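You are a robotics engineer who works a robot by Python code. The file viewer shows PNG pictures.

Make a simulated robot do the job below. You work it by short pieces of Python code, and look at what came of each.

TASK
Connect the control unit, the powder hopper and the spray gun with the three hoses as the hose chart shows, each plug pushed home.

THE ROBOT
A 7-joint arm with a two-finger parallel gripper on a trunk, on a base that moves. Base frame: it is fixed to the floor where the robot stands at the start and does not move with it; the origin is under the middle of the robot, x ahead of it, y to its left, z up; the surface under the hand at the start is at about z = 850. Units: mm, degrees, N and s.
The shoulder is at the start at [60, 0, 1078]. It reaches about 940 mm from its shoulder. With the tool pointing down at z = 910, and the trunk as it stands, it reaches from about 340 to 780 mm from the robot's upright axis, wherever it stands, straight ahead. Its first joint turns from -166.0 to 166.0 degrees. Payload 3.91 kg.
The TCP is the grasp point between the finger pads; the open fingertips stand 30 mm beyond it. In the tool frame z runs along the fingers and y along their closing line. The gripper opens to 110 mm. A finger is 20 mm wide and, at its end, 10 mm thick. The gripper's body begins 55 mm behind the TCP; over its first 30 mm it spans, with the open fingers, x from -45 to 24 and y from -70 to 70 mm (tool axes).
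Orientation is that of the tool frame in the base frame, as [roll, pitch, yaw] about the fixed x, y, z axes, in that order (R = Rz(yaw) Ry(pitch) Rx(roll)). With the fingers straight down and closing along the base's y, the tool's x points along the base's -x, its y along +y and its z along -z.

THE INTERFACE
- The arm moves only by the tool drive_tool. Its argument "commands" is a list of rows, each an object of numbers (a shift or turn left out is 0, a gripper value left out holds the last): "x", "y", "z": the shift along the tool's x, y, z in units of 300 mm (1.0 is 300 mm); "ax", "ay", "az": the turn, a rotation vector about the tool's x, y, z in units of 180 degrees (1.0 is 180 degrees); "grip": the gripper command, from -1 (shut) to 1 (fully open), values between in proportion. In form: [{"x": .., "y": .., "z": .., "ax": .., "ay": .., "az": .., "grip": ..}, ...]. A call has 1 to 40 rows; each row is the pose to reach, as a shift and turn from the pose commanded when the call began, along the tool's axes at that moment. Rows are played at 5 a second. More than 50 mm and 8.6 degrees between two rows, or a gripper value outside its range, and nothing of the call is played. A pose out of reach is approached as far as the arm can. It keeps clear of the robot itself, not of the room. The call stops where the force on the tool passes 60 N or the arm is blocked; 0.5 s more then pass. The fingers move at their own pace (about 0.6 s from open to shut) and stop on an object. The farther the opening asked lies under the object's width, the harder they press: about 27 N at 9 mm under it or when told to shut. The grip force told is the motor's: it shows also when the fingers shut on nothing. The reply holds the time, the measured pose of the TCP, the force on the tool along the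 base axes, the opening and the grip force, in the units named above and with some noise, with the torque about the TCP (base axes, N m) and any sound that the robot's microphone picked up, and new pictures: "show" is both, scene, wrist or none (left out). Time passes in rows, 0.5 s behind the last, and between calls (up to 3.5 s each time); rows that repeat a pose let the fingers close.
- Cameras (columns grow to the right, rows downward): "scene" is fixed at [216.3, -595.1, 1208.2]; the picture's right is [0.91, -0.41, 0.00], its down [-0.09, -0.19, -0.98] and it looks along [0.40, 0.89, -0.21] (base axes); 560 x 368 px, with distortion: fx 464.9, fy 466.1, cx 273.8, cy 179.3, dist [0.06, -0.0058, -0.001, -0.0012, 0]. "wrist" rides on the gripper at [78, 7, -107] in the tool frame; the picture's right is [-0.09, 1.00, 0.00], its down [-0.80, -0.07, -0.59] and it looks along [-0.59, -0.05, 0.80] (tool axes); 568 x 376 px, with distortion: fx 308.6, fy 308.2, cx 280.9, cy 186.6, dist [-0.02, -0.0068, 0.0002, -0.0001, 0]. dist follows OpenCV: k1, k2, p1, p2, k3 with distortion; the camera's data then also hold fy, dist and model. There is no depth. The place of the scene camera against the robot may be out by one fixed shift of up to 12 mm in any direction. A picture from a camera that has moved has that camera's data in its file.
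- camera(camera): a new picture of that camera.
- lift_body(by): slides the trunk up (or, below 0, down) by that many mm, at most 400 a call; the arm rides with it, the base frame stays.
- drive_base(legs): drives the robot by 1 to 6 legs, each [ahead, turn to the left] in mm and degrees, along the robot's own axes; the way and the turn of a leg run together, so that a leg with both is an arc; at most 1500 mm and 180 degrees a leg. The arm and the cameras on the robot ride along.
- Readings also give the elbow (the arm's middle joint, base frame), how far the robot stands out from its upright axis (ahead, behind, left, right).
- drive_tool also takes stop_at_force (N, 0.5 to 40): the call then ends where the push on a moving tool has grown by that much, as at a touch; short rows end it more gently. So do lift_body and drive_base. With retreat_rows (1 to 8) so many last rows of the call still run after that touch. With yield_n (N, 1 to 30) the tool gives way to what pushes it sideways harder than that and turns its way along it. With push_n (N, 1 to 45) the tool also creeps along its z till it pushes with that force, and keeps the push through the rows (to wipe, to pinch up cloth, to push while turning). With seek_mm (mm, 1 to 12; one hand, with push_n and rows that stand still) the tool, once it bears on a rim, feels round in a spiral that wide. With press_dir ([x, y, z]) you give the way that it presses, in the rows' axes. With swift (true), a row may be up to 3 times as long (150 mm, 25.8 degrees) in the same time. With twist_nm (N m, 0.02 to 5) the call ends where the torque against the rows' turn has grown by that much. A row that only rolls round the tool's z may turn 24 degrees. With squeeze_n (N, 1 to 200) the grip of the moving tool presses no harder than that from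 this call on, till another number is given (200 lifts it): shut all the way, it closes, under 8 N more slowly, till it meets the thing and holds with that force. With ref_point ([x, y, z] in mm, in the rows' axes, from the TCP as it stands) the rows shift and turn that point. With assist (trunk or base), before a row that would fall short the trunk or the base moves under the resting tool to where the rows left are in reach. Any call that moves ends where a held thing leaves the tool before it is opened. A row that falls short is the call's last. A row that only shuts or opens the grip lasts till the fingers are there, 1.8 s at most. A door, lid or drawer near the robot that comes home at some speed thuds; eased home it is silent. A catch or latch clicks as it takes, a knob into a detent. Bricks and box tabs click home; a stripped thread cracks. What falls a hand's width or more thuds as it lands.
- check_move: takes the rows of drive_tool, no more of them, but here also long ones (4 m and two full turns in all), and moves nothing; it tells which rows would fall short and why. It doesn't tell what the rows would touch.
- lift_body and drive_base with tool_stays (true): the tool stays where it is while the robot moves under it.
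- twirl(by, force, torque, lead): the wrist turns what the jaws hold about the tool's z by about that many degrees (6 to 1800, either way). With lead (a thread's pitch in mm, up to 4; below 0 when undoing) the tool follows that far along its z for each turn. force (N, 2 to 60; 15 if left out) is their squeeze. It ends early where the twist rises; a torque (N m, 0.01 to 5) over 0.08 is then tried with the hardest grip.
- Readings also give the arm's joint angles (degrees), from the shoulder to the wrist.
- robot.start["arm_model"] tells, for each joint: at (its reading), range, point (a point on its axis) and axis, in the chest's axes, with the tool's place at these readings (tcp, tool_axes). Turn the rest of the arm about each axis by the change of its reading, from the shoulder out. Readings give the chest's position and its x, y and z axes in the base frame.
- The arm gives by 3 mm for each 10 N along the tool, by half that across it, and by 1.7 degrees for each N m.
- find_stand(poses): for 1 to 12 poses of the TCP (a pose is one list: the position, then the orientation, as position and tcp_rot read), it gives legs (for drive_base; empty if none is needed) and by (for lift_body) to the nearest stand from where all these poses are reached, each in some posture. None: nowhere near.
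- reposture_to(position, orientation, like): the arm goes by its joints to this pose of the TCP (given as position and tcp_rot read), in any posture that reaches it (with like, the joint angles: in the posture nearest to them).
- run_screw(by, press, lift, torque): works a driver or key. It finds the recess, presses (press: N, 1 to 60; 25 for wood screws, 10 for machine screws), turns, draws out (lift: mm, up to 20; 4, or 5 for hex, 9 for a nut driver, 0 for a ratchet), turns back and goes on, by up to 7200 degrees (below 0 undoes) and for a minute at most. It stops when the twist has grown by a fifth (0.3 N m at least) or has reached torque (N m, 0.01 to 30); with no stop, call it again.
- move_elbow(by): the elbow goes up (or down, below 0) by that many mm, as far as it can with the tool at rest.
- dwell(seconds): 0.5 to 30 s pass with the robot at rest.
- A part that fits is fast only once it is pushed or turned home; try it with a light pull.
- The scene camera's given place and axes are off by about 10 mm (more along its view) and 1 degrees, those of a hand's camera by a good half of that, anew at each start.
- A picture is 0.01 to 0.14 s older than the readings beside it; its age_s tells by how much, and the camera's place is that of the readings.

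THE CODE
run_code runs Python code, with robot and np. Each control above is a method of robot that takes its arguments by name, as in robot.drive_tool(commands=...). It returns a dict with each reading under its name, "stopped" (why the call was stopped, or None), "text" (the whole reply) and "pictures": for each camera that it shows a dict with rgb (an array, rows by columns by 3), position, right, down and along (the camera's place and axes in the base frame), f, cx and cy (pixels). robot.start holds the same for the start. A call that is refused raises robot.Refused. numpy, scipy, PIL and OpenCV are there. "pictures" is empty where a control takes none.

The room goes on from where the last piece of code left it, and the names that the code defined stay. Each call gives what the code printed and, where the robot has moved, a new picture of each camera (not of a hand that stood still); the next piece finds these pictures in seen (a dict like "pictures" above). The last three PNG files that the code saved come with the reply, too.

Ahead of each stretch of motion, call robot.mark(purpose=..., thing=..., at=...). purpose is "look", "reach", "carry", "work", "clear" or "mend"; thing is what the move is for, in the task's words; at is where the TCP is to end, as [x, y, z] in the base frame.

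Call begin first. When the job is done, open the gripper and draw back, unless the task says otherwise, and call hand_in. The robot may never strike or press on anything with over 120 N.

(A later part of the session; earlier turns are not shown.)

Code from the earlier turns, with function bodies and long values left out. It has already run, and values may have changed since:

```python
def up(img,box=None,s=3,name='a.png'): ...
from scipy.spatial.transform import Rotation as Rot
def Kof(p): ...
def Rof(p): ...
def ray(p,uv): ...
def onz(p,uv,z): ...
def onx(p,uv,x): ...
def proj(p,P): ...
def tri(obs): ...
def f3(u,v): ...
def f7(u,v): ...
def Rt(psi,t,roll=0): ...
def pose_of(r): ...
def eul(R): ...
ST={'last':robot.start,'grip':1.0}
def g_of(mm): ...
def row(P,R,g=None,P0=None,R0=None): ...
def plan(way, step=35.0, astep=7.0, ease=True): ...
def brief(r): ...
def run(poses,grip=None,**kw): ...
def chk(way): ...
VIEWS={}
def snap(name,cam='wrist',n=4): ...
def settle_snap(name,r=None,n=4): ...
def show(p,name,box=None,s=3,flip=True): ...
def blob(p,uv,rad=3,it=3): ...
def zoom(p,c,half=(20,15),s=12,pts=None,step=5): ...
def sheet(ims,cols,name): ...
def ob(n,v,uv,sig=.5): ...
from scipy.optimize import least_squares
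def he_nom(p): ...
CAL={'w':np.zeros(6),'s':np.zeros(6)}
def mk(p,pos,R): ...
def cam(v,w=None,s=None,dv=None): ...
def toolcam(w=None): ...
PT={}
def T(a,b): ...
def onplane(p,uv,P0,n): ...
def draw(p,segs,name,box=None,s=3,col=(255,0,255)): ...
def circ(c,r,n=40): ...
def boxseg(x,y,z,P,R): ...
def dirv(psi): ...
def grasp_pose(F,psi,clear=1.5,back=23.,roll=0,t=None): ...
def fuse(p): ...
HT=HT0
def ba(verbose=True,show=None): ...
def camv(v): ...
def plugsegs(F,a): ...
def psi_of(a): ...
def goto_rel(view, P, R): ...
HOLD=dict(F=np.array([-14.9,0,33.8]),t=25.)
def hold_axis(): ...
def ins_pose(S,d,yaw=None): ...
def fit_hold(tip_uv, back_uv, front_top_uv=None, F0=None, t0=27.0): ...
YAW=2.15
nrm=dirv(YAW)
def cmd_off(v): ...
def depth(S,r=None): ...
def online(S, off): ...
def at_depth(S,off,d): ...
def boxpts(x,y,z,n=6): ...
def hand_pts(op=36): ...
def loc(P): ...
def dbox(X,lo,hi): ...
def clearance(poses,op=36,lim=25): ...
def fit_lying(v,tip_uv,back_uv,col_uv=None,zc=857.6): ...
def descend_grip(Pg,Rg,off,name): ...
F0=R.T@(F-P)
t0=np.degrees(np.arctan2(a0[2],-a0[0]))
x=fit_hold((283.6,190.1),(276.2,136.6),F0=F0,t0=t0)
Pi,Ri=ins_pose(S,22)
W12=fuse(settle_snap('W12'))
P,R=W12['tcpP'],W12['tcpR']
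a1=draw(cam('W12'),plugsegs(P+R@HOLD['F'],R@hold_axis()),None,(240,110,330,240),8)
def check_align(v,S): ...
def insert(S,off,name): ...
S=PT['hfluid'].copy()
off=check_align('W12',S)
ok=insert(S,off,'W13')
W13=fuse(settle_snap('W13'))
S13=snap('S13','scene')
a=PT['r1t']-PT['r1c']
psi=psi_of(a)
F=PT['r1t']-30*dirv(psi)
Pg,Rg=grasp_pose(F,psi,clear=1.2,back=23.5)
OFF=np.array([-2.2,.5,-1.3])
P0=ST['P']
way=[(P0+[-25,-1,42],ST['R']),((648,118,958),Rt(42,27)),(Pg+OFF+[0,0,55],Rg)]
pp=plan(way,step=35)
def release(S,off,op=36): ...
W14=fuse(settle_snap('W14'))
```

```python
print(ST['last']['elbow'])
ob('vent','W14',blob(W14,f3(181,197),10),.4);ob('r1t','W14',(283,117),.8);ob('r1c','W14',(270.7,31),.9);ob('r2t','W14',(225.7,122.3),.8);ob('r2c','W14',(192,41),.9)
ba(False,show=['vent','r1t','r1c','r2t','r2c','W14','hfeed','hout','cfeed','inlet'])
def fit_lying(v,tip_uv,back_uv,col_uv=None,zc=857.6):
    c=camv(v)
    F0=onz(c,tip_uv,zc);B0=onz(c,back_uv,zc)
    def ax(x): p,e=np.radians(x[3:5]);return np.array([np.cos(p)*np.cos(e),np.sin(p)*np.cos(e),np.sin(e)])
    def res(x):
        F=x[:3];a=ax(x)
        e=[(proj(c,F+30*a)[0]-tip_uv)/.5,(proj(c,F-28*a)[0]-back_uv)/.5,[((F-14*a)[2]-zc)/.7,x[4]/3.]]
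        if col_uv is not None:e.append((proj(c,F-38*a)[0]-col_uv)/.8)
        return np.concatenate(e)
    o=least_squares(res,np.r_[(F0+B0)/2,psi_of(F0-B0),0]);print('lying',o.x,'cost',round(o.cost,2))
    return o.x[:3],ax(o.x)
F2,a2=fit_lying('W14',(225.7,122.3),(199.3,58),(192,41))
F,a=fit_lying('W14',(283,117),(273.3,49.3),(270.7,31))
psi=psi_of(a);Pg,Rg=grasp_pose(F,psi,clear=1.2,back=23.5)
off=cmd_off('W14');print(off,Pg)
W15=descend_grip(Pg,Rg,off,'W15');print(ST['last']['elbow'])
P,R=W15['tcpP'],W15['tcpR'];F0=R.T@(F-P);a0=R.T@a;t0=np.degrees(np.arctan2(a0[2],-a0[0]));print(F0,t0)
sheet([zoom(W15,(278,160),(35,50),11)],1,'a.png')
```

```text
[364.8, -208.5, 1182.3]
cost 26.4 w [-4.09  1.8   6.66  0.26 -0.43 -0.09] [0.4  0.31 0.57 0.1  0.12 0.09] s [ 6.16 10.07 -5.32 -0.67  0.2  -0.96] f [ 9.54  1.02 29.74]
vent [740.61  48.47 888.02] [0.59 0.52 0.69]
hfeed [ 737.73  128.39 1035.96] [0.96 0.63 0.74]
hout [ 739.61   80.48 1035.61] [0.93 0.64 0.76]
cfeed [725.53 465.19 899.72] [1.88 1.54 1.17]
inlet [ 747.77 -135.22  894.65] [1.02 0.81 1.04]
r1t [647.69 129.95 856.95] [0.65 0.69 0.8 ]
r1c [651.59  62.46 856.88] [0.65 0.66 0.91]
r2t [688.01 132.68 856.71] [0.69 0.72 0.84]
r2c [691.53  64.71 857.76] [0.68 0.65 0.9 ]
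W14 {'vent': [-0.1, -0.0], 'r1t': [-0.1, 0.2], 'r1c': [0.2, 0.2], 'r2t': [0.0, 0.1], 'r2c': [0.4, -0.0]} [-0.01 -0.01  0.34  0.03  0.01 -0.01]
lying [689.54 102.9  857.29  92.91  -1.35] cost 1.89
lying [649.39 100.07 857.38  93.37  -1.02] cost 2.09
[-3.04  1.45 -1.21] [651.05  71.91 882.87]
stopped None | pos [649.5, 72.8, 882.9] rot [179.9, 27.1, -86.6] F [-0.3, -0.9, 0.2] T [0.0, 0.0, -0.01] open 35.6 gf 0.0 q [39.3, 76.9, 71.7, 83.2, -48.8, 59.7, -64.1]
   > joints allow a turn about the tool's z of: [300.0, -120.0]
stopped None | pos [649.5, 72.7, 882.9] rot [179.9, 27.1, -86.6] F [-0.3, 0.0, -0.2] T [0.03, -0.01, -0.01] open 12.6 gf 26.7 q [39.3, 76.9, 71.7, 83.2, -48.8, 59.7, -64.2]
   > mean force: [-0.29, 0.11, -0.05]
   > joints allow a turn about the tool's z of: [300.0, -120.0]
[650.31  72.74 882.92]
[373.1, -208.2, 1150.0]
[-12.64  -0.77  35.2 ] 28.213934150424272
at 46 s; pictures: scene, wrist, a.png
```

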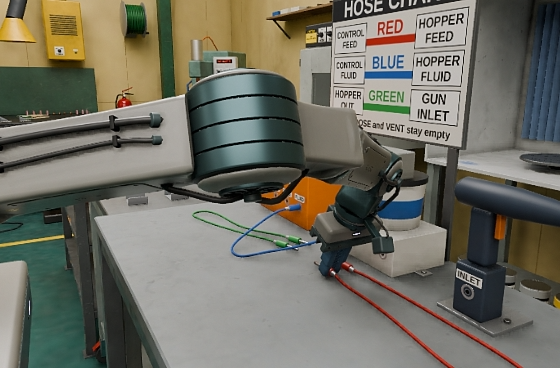

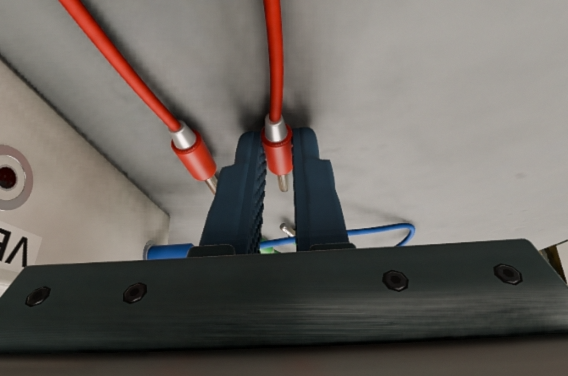

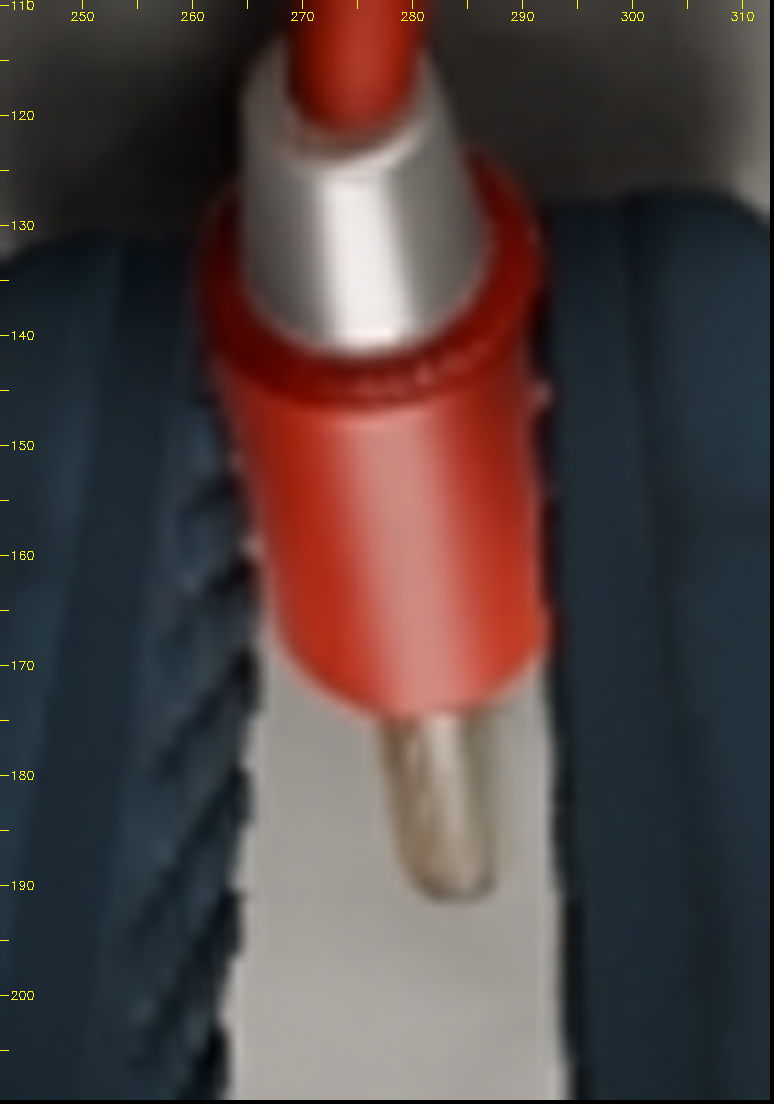

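```python
F0[1]=0
x=fit_hold((283.4,188.2),(276,133),F0=F0,t0=t0-.5);HOLD.update(F=x[:3]+np.array([0,30*np.radians(x[4]),0]),t=x[3])
S=PT['cfeed'].copy();OFF=np.array([-2.3,1.2,-1.5])
Pi,Ri=ins_pose(S,22);P0=ST['P']
way=[(P0+[-10,10,45],Rt(94,27)),((560,220,965),Rt(88,27)),((545,400,960),Rt(50,27)),(Pi+OFF,Ri)]
pp=plan(way,step=35);print(len(pp),clearance([(p-OFF,R) for p,R in pp]+[ins_pose(S,-30)],13));chk(pp+[(ins_pose(S,-35)[0]+OFF,Ri)])
```

```text
hold [-12.97  -0.18  35.22  28.02  -0.87] cost 0.44848707762435075
21 {('fing', 'table'): (13.3, 0), ('fing', 'ctl'): (4.6, 21), ('box', 'ctl'): (13.6, 21)}
every row is in reach
at 46 s; pictures: scene, wrist
```

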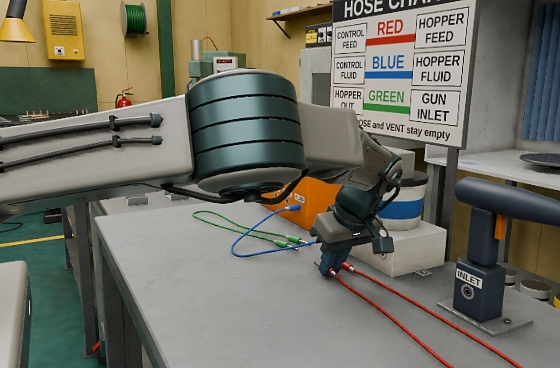

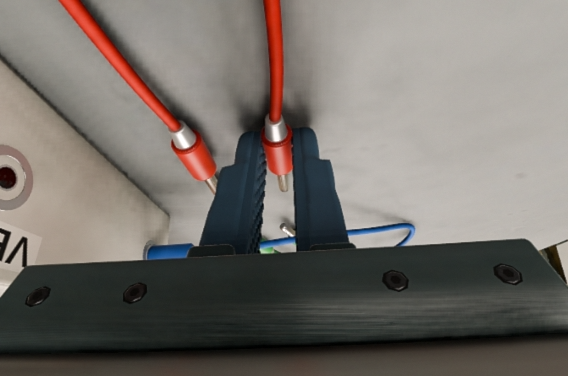

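```python
robot.mark(purpose='carry',thing='red hose plug to control FEED',at=ins_pose(S,0)[0].tolist())
r=run(pp);print(r['elbow'])
W16=fuse(settle_snap('W16'));W16['cmdP']=ST['P'].copy();S16=snap('S16','scene')
print(W16['tcpP'],ST['P'])
P,R=W16['tcpP'],W16['tcpR']
a1=draw(cam('W16'),plugsegs(P+R@HOLD['F'],R@hold_axis()),None,(240,110,330,240),8)
sheet([a1,zoom(W16,(285,175),(45,65),8)],2,'b.png');show(S16,'a.png')
print(proj(cam('W16'),[S,PT['dose']]))
```

```text
stopped None | pos [645.7, 462.9, 923.4] rot [-179.8, 27.8, -177.8] F [0.3, -0.1, 0.3] T [-0.01, 0.01, -0.03] open 12.6 gf 27.1 q [-32.2, 61.3, 23.8, 59.1, -52.4, 49.8, 69.0]
   > joints allow a turn about the tool's z of: [150.0, -240.0]
[347.1, 199.6, 1231.2]
[646.46 462.4  924.29] [643.27 464.03 923.21]
[[286.49 202.08]
 [197.92 207.7 ]]
at 51 s; pictures: scene, wrist, b.png, a.png
```

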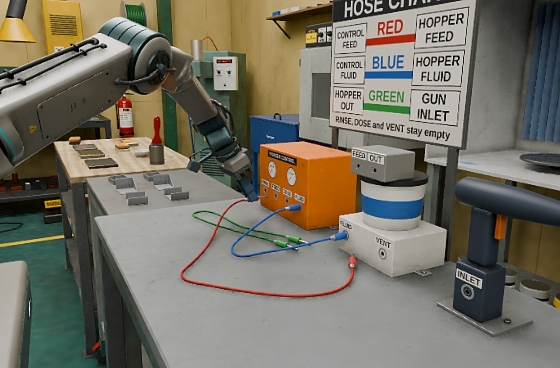

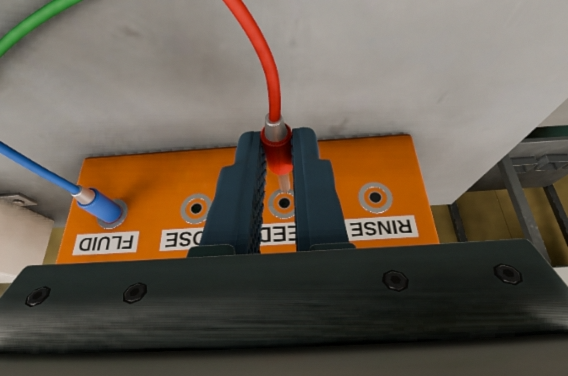

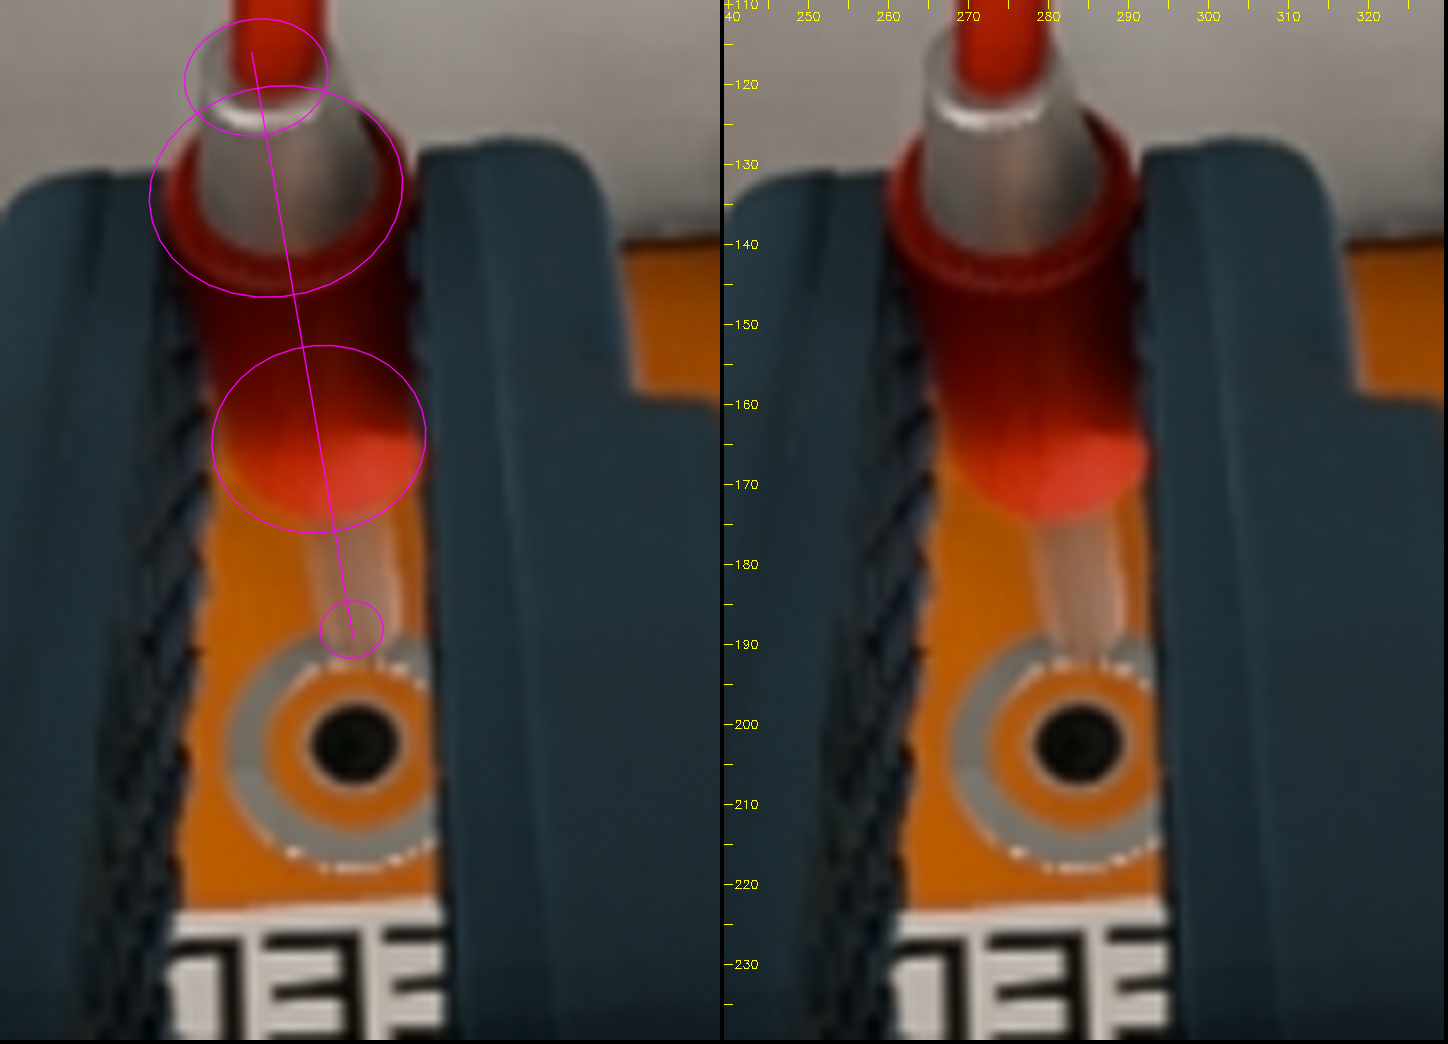

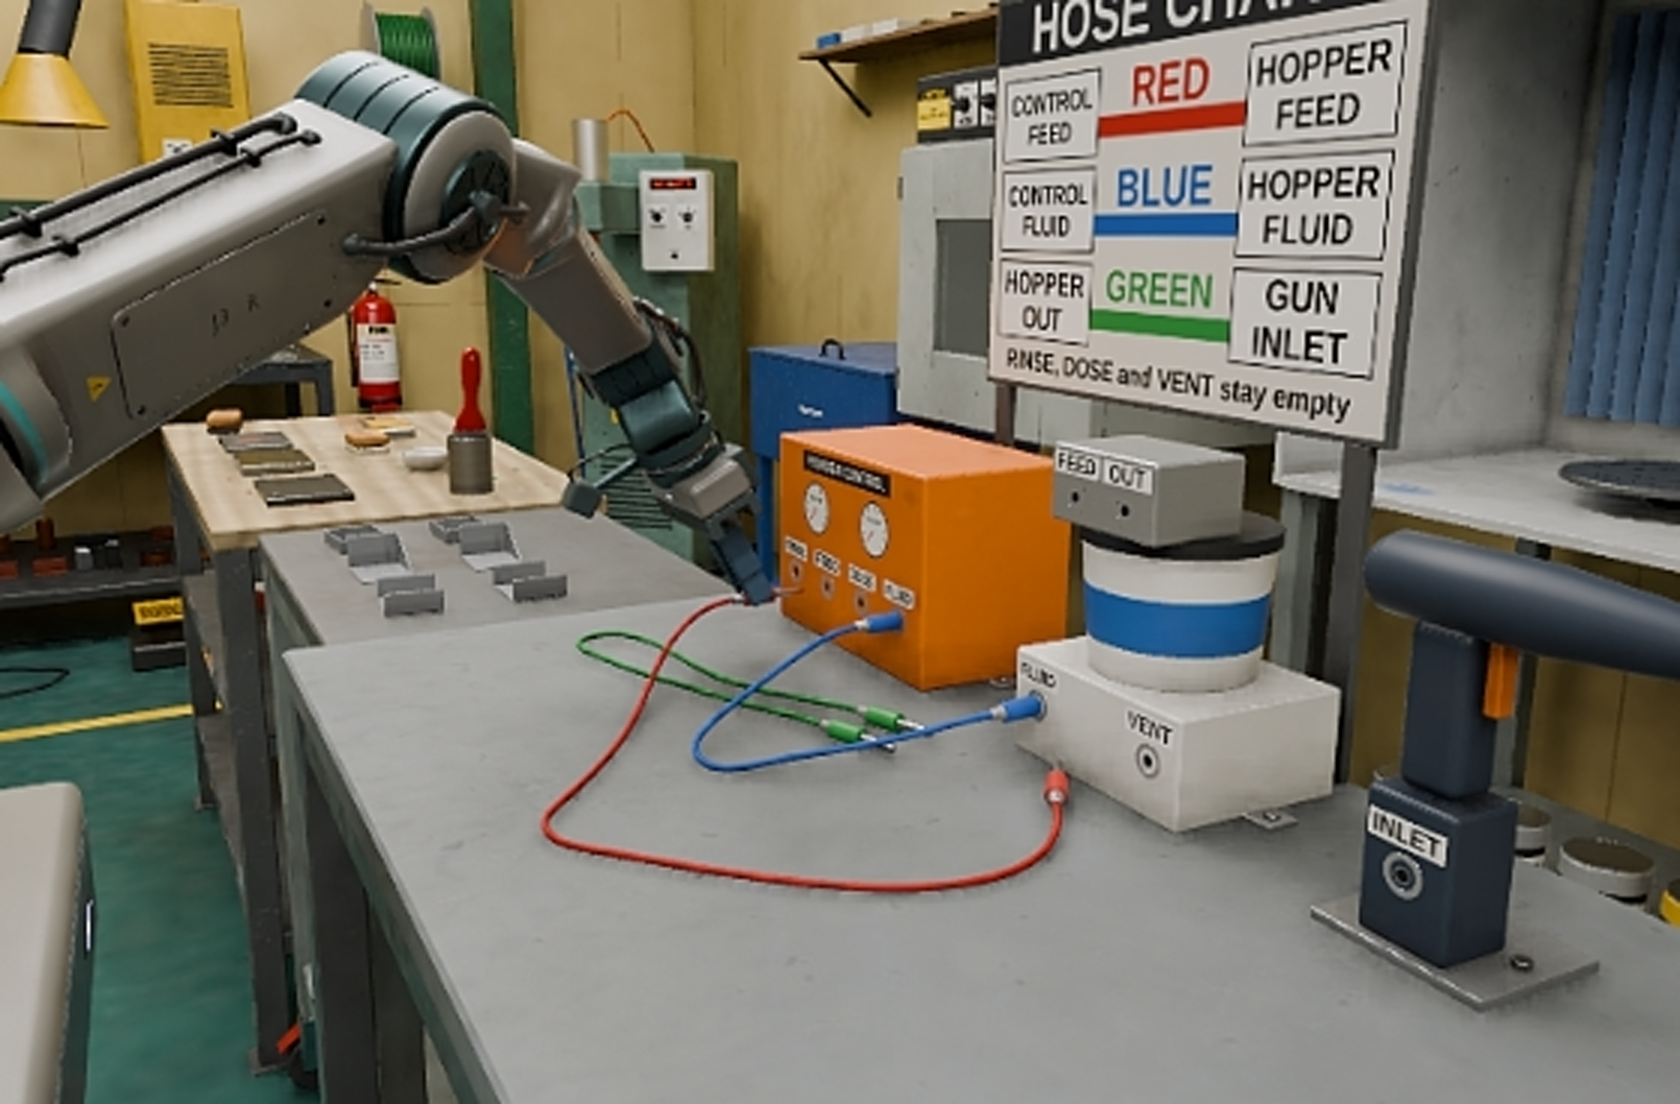

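```python
HOLD['F'][1]+=0.45
for n,uv,rad in [('cfeed',(284,202.5),7),('dose',(196.5,208.5),6)]:
    b=blob(W16,uv,rad);ob(n,'W16',b,.25);print(n,b)
ba(False,show=['cfluid','dose','cfeed','W16'])
S=PT['cfeed'].copy();off=check_align('W16',S)+[0,0,.3];print(off,cmd_off('W16'))
robot.mark(purpose='work',thing='red hose plug into control FEED',at=ins_pose(S,-30)[0].tolist())
ok=insert(S,off,'W17');print(ok)
W17=fuse(settle_snap('W17'));S17=snap('S17','scene')
sheet([zoom(W17,(283,165),(45,50),8),zoom(S17,(350,262),(30,25),16)],2,'a.png')
```

```text
cfeed (np.float64(283.88), np.float64(202.58))
dose (np.float64(195.8), np.float64(208.01))
cost 27.1 w [-4.13  1.8   6.73  0.26 -0.43 -0.09] [0.4  0.3  0.57 0.09 0.12 0.09] s [ 6.66  9.51 -5.6  -0.65  0.19 -0.91] f [ 9.54  1.   29.75]
cfluid [729.19 344.2  900.23] [0.81 0.46 0.67]
dose [726.6  404.04 900.4 ] [0.95 0.5  0.74]
cfeed [724.16 463.85 900.47] [1.09 0.63 0.78]
W16 {'dose': [0.0, 0.0], 'cfeed': [0.0, -0.0]} [ 0.03  0.28 -0.06  0.01  0.    0.03]
socket - tip (along, left, up) [19.7  -1.64  1.34]
[-3.18  1.27 -0.61] [-3.23  1.34 -1.02]
stopped None | pos [677.3, 462.3, 925.1] rot [-179.8, 27.6, -177.9] F [-2.3, -2.0, -1.7] T [-0.07, 0.09, -0.11] open 12.6 gf 26.8 q [-31.8, 66.1, 24.9, 48.7, -50.5, 53.5, 62.3]
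   > joints allow a turn about the tool's z of: [140.0, -240.0]
tip rel socket [10.93 -0.2  -0.79]
stopped None | pos [694.8, 463.5, 926.1] rot [-179.6, 27.2, -177.7] F [-9.1, -2.5, -2.0] T [-0.04, 0.29, -0.08] open 12.6 gf 26.8 q [-32.2, 70.3, 25.9, 39.7, -49.0, 56.9, 57.0]
   > joints allow a turn about the tool's z of: [120.0, -230.0]
tip rel socket [28.28  0.38 -0.19]
False
at 55 s; pictures: scene, wrist, a.png
```

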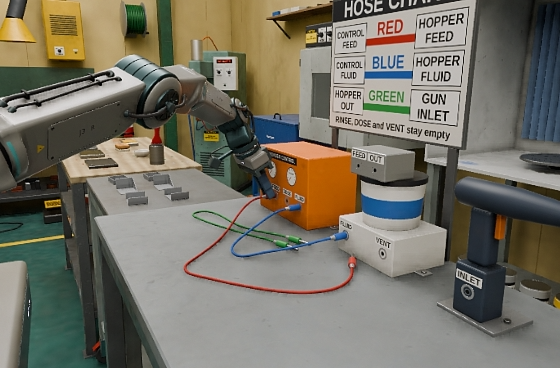

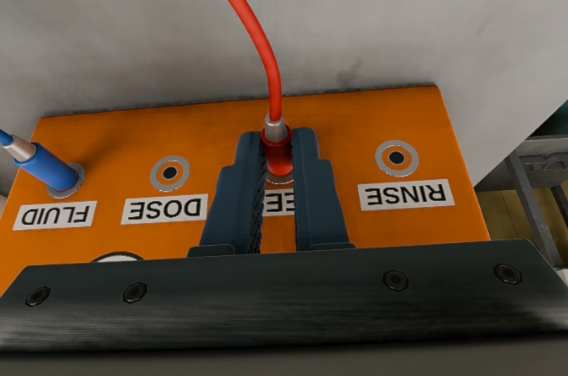

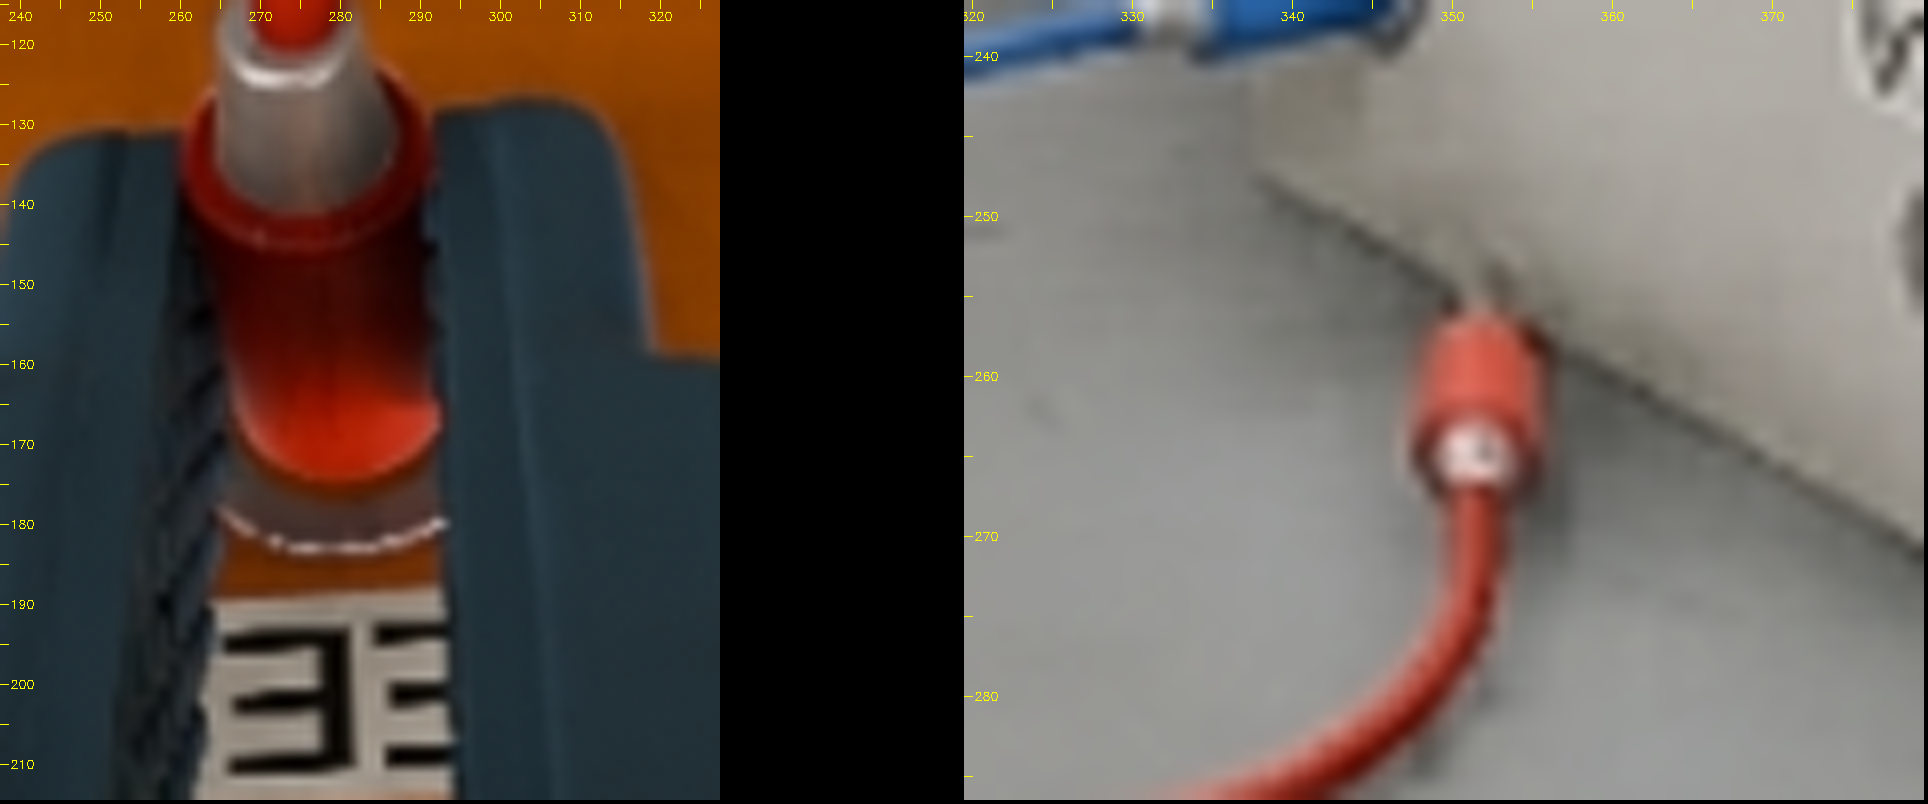

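```python
r=run([at_depth(S,off,d) for d in (36.5,38.5,40)],stop_at_force=14)
print('tip rel socket',depth(S))
W18=fuse(settle_snap('W18'))
sheet([zoom(W17,(283,165),(45,50),8),zoom(W18,(283,165),(45,50),8)],2,'a.png')
```

```text
stopped None | pos [696.8, 465.0, 926.8] rot [-179.5, 26.8, -177.7] F [-18.4, -6.1, -1.9] T [-0.16, 0.38, -0.08] open 12.6 gf 26.0 q [-32.5, 71.5, 26.2, 36.9, -48.6, 58.3, 55.5]
   > joints allow a turn about the tool's z of: [120.0, -230.0]
   > heard: snap
tip rel socket [30.15  1.71  0.11]
at 56 s; pictures: scene, wrist, a.png
```

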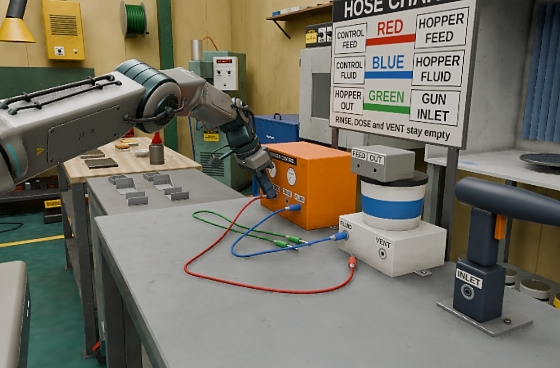

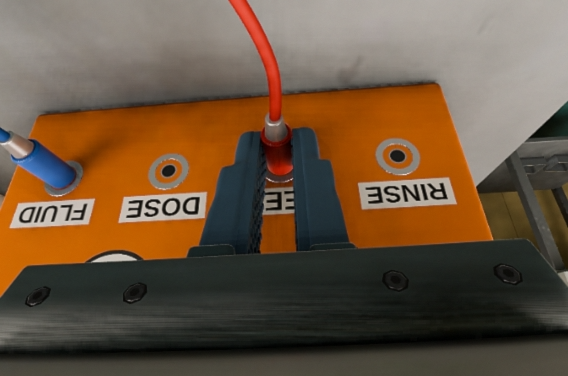

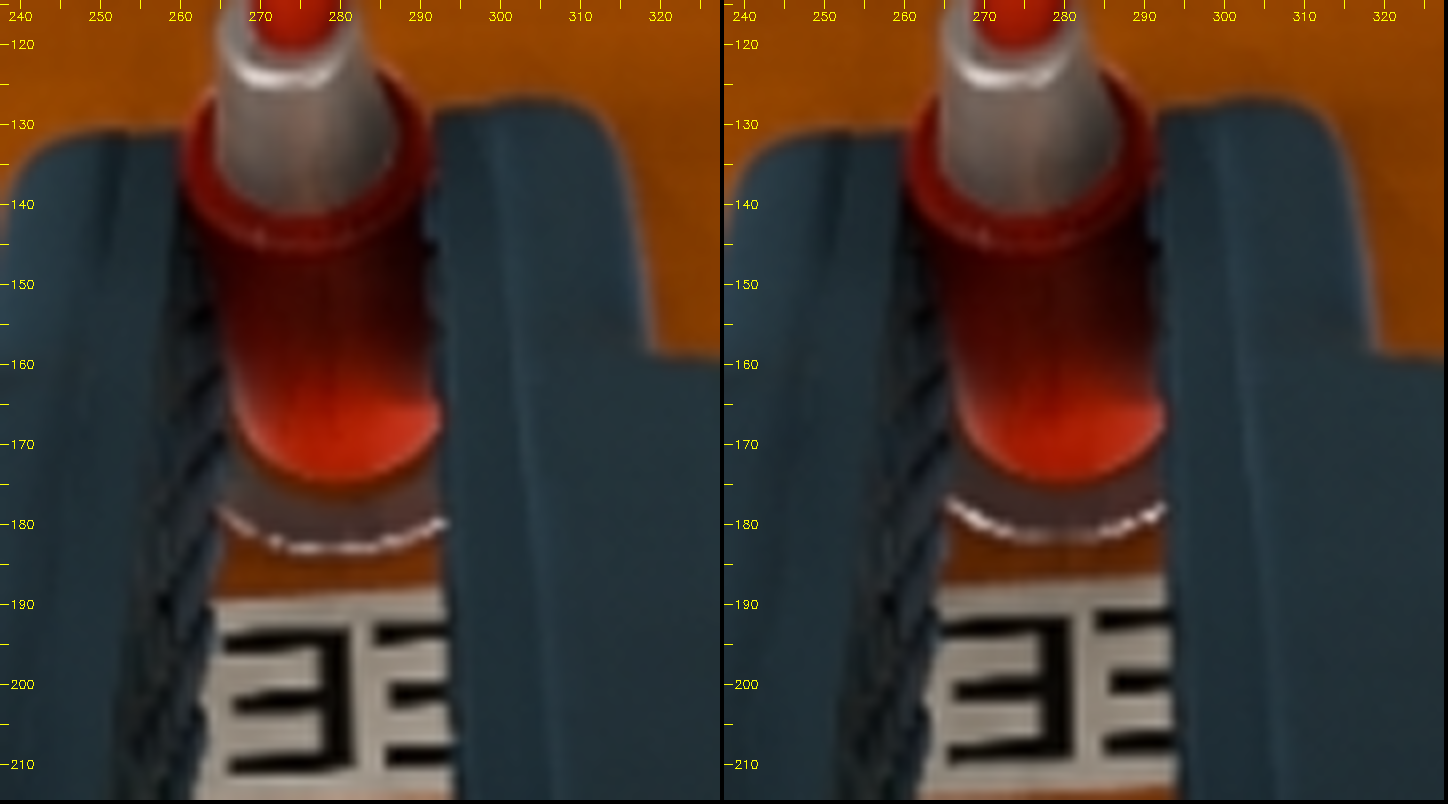

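```python
ST['dn']=30.
r=run([at_depth(S,off,d) for d in (36,32,29,27.3,27.3,27.3)])
print('tip rel socket',depth(S))
W19=fuse(settle_snap('W19'));S19=snap('S19','scene',8)
sheet([zoom(VIEWS['W13p'],(283,165),(35,35),8),zoom(W13,(283,165),(35,35),8),zoom(W19,(283,165),(35,35),8)],3,'a.png')
Sc=cam('S19')
col=onz(Sc,(351.4,265.6),857.5);bk=onz(Sc,(351.4,264.4),857.5);tp=onz(Sc,(351.7,253.3),857.3)
print(col,bk,tp,psi_of(tp-col),np.linalg.norm(tp-col))
psi=psi_of(tp-col);F=col+38*dirv(psi)
draw(Sc,plugsegs(F,dirv(psi)),'b.png',(330,240,375,290),18)
Pg,Rg=grasp_pose(F,psi,clear=1.2,back=23.5);print(F,Pg,clearance([(Pg,Rg)],30),clearance([(Pg+[0,0,30],Rg)],30),clearance([(Pg+[0,0,55],Rg)],30))
```

```text
stopped None | pos [696.2, 463.7, 924.7] rot [179.8, 28.3, -177.7] F [9.0, 2.4, -1.8] T [0.07, -0.12, 0.07] open 12.5 gf 27.0 q [-32.0, 69.0, 25.0, 42.6, -49.7, 54.6, 58.8]
   > mean force: [8.98, 2.93, -2.27]
   > joints allow a turn about the tool's z of: [120.0, -230.0]
tip rel socket [30.17  1.04 -0.48]
[700.06  83.92 857.5 ] [703.28  88.58 857.5 ] [735.93 134.82 857.3 ] 54.82725741208931 62.267244318970484
[721.95 114.98 857.5 ] [705.7   91.92 882.87] {('fing', 'hbase'): (-0.2, 0), ('fing', 'table'): (1.2, 0), ('fing', 'bucket'): (16.5, 0), ('rail', 'hbase'): (10.6, 0), ('rail', 'bucket'): (21.2, 0), ('box', 'bucket'): (20.0, 0), ('body', 'head'): (17.4, 0), ('body', 'bucket'): (23.0, 0), ('wrist', 'head'): (6.8, 0)} {('fing', 'hbase'): (-0.2, 0), ('fing', 'bucket'): (16.5, 0), ('rail', 'head'): (23.1, 0), ('rail', 'bucket'): (17.7, 0), ('box', 'head'): (16.3, 0), ('box', 'bucket'): (16.5, 0), ('body', 'head'): (8.2, 0), ('body', 'bucket'): (19.6, 0), ('wrist', 'head'): (6.8, 0)} {('fing', 'hbase'): (-0.2, 0), ('fing', 'bucket'): (16.5, 0), ('rail', 'head'): (2.9, 0),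 ('rail', 'bucket'): (14.8, 0), ('box', 'head'): (9.0, 0), ('box', 'bucket'): (13.7, 0), ('body', 'head'): (2.0, 0), ('body', 'bucket'): (18.3, 0), ('wrist', 'head'): (16.3, 0)}
at 57 s; pictures: scene, wrist, a.png, b.png
```

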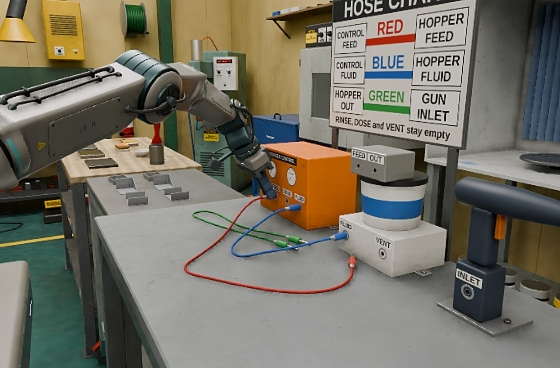

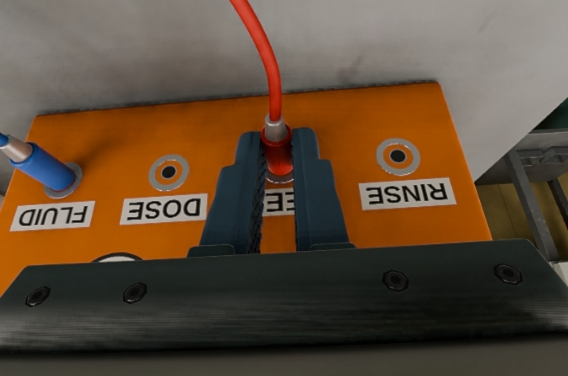

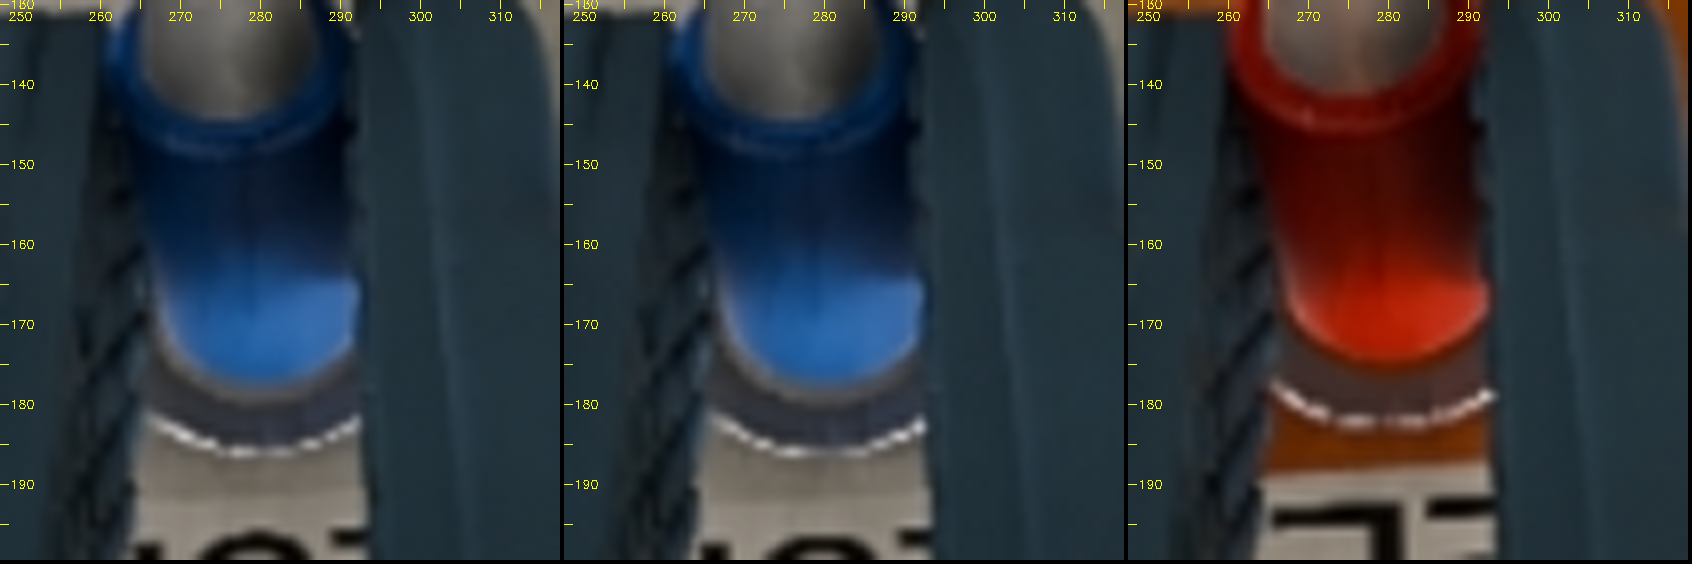

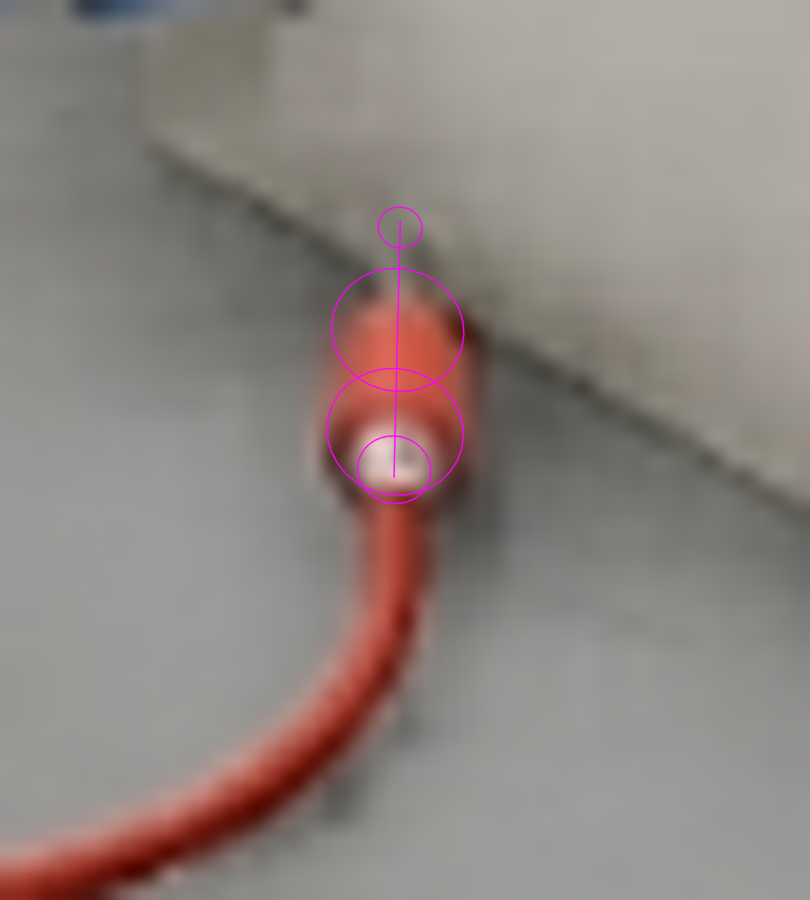

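```python
ST['dn']=31.5
psi=55.;F=np.array([719.5,111.5,857.5])
for t in (27,30,33,36):
    Pg,Rg=grasp_pose(F,psi,clear=1.2,back=23.5,t=t);print(t,Pg,clearance([(Pg,Rg)],24,20))
Pg,Rg=grasp_pose(F,psi,clear=1.2,back=23.5,t=33)
OFF=np.array([-3,1.3,-1.2]);P0=ST['P']
Ph=Pg-48*Rg[:,2]+[-12,0,5]
way=[(P0+[-25,-2,42],ST['R']),((630,330,985),Rt(15,30)),((635,140,975),Rt(45,33)),(Ph+OFF,Rg)]
pp=plan(way,step=42);print(len(pp),Ph,clearance([(p-OFF,R) for p,R in pp],24,30));chk(pp+[(Pg+OFF,Rg)])
```

```text
27 [703.32  88.39 882.87] {('fing', 'hbase'): (4.7, 0), ('fing', 'table'): (1.2, 0), ('rail', 'hbase'): (12.1, 0), ('wrist', 'head'): (10.3, 0)}
30 [702.38  87.06 882.58] {('fing', 'hbase'): (5.0, 0), ('fing', 'table'): (1.2, 0), ('rail', 'hbase'): (12.0, 0), ('wrist', 'head'): (19.0, 0)}
33 [701.46  85.74 882.21] {('fing', 'hbase'): (5.4, 0), ('fing', 'table'): (1.2, 0), ('rail', 'hbase'): (12.5, 0)}
36 [700.55  84.43 881.75] {('fing', 'hbase'): (5.7, 0), ('fing', 'table'): (1.2, 0), ('rail', 'hbase'): (12.9, 0)}
14 [674.46  64.32 927.46] {('fing', 'ctl'): (15.5, 0), ('box', 'ctl'): (24.5, 0)}
every row is in reach
at 57 s; pictures: scene, wrist
```

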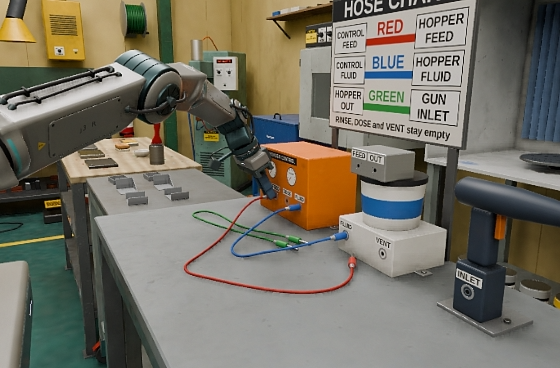

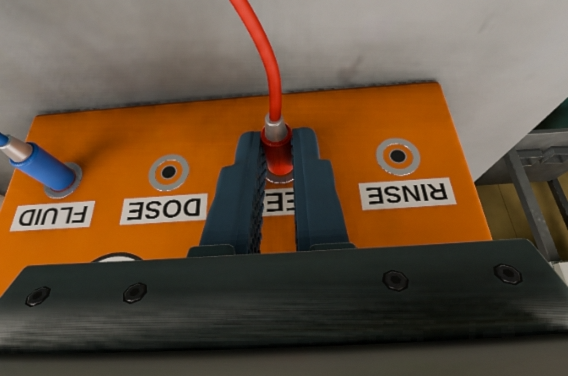

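```python
Pg,Rg=grasp_pose(F,psi,clear=1.2,back=23.5,t=31)
Ph=Pg-35*Rg[:,2]+[-8,0,18]
way=[(P0+[-25,-2,42],ST['R']),((630,330,985),Rt(15,29)),((640,140,975),Rt(45,31)),(Ph+OFF,Rg)]
pp=plan(way,step=38);print(len(pp),Ph,clearance([(p-OFF,R) for p,R in pp],24,30))
robot.mark(purpose='clear',thing='red hose plug in control FEED',at=(P0+[-25,-2,42]).tolist())
release(S,off,25)
robot.mark(purpose='reach',thing='second red hose plug',at=Pg.tolist())
r=run(plan(way,step=38));print(r['elbow'])
W20=fuse(settle_snap('W20'));W20['cmdP']=ST['P'].copy();S20=snap('S20','scene')
print(W20['tcpP'],ST['P'])
sheet([zoom(W20,(272,105),(45,65),8)],2,'a.png');show(W20,'b.png')
```

```text
15 [683.74  71.85 930.47] {('fing', 'ctl'): (14.9, 0), ('box', 'ctl'): (23.9, 0), ('fing', 'hbase'): (24.0, 14)}
stopped None | pos [696.0, 464.6, 925.9] rot [179.9, 28.2, -177.5] F [0.1, 0.3, -0.1] T [0.01, 0.02, -0.03] open 24.7 gf 0.0 q [-32.1, 69.3, 25.0, 41.8, -49.4, 55.0, 58.3]
   > joints allow a turn about the tool's z of: [120.0, -230.0]
stopped None | pos [682.8, 72.0, 927.8] rot [179.8, 30.8, -125.1] F [0.1, -0.8, 0.0] T [0.0, 0.0, -0.03] open 24.7 gf 0.1 q [39.6, 63.5, 63.5, 91.6, -47.9, 36.5, -24.4]
   > joints allow a turn about the tool's z of: [270.0, -160.0]
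[349.2, -194.7, 1233.3]
[683.11  72.53 928.4 ] [680.74  73.15 929.27]
at 62 s; pictures: scene, wrist, a.png, b.png
```

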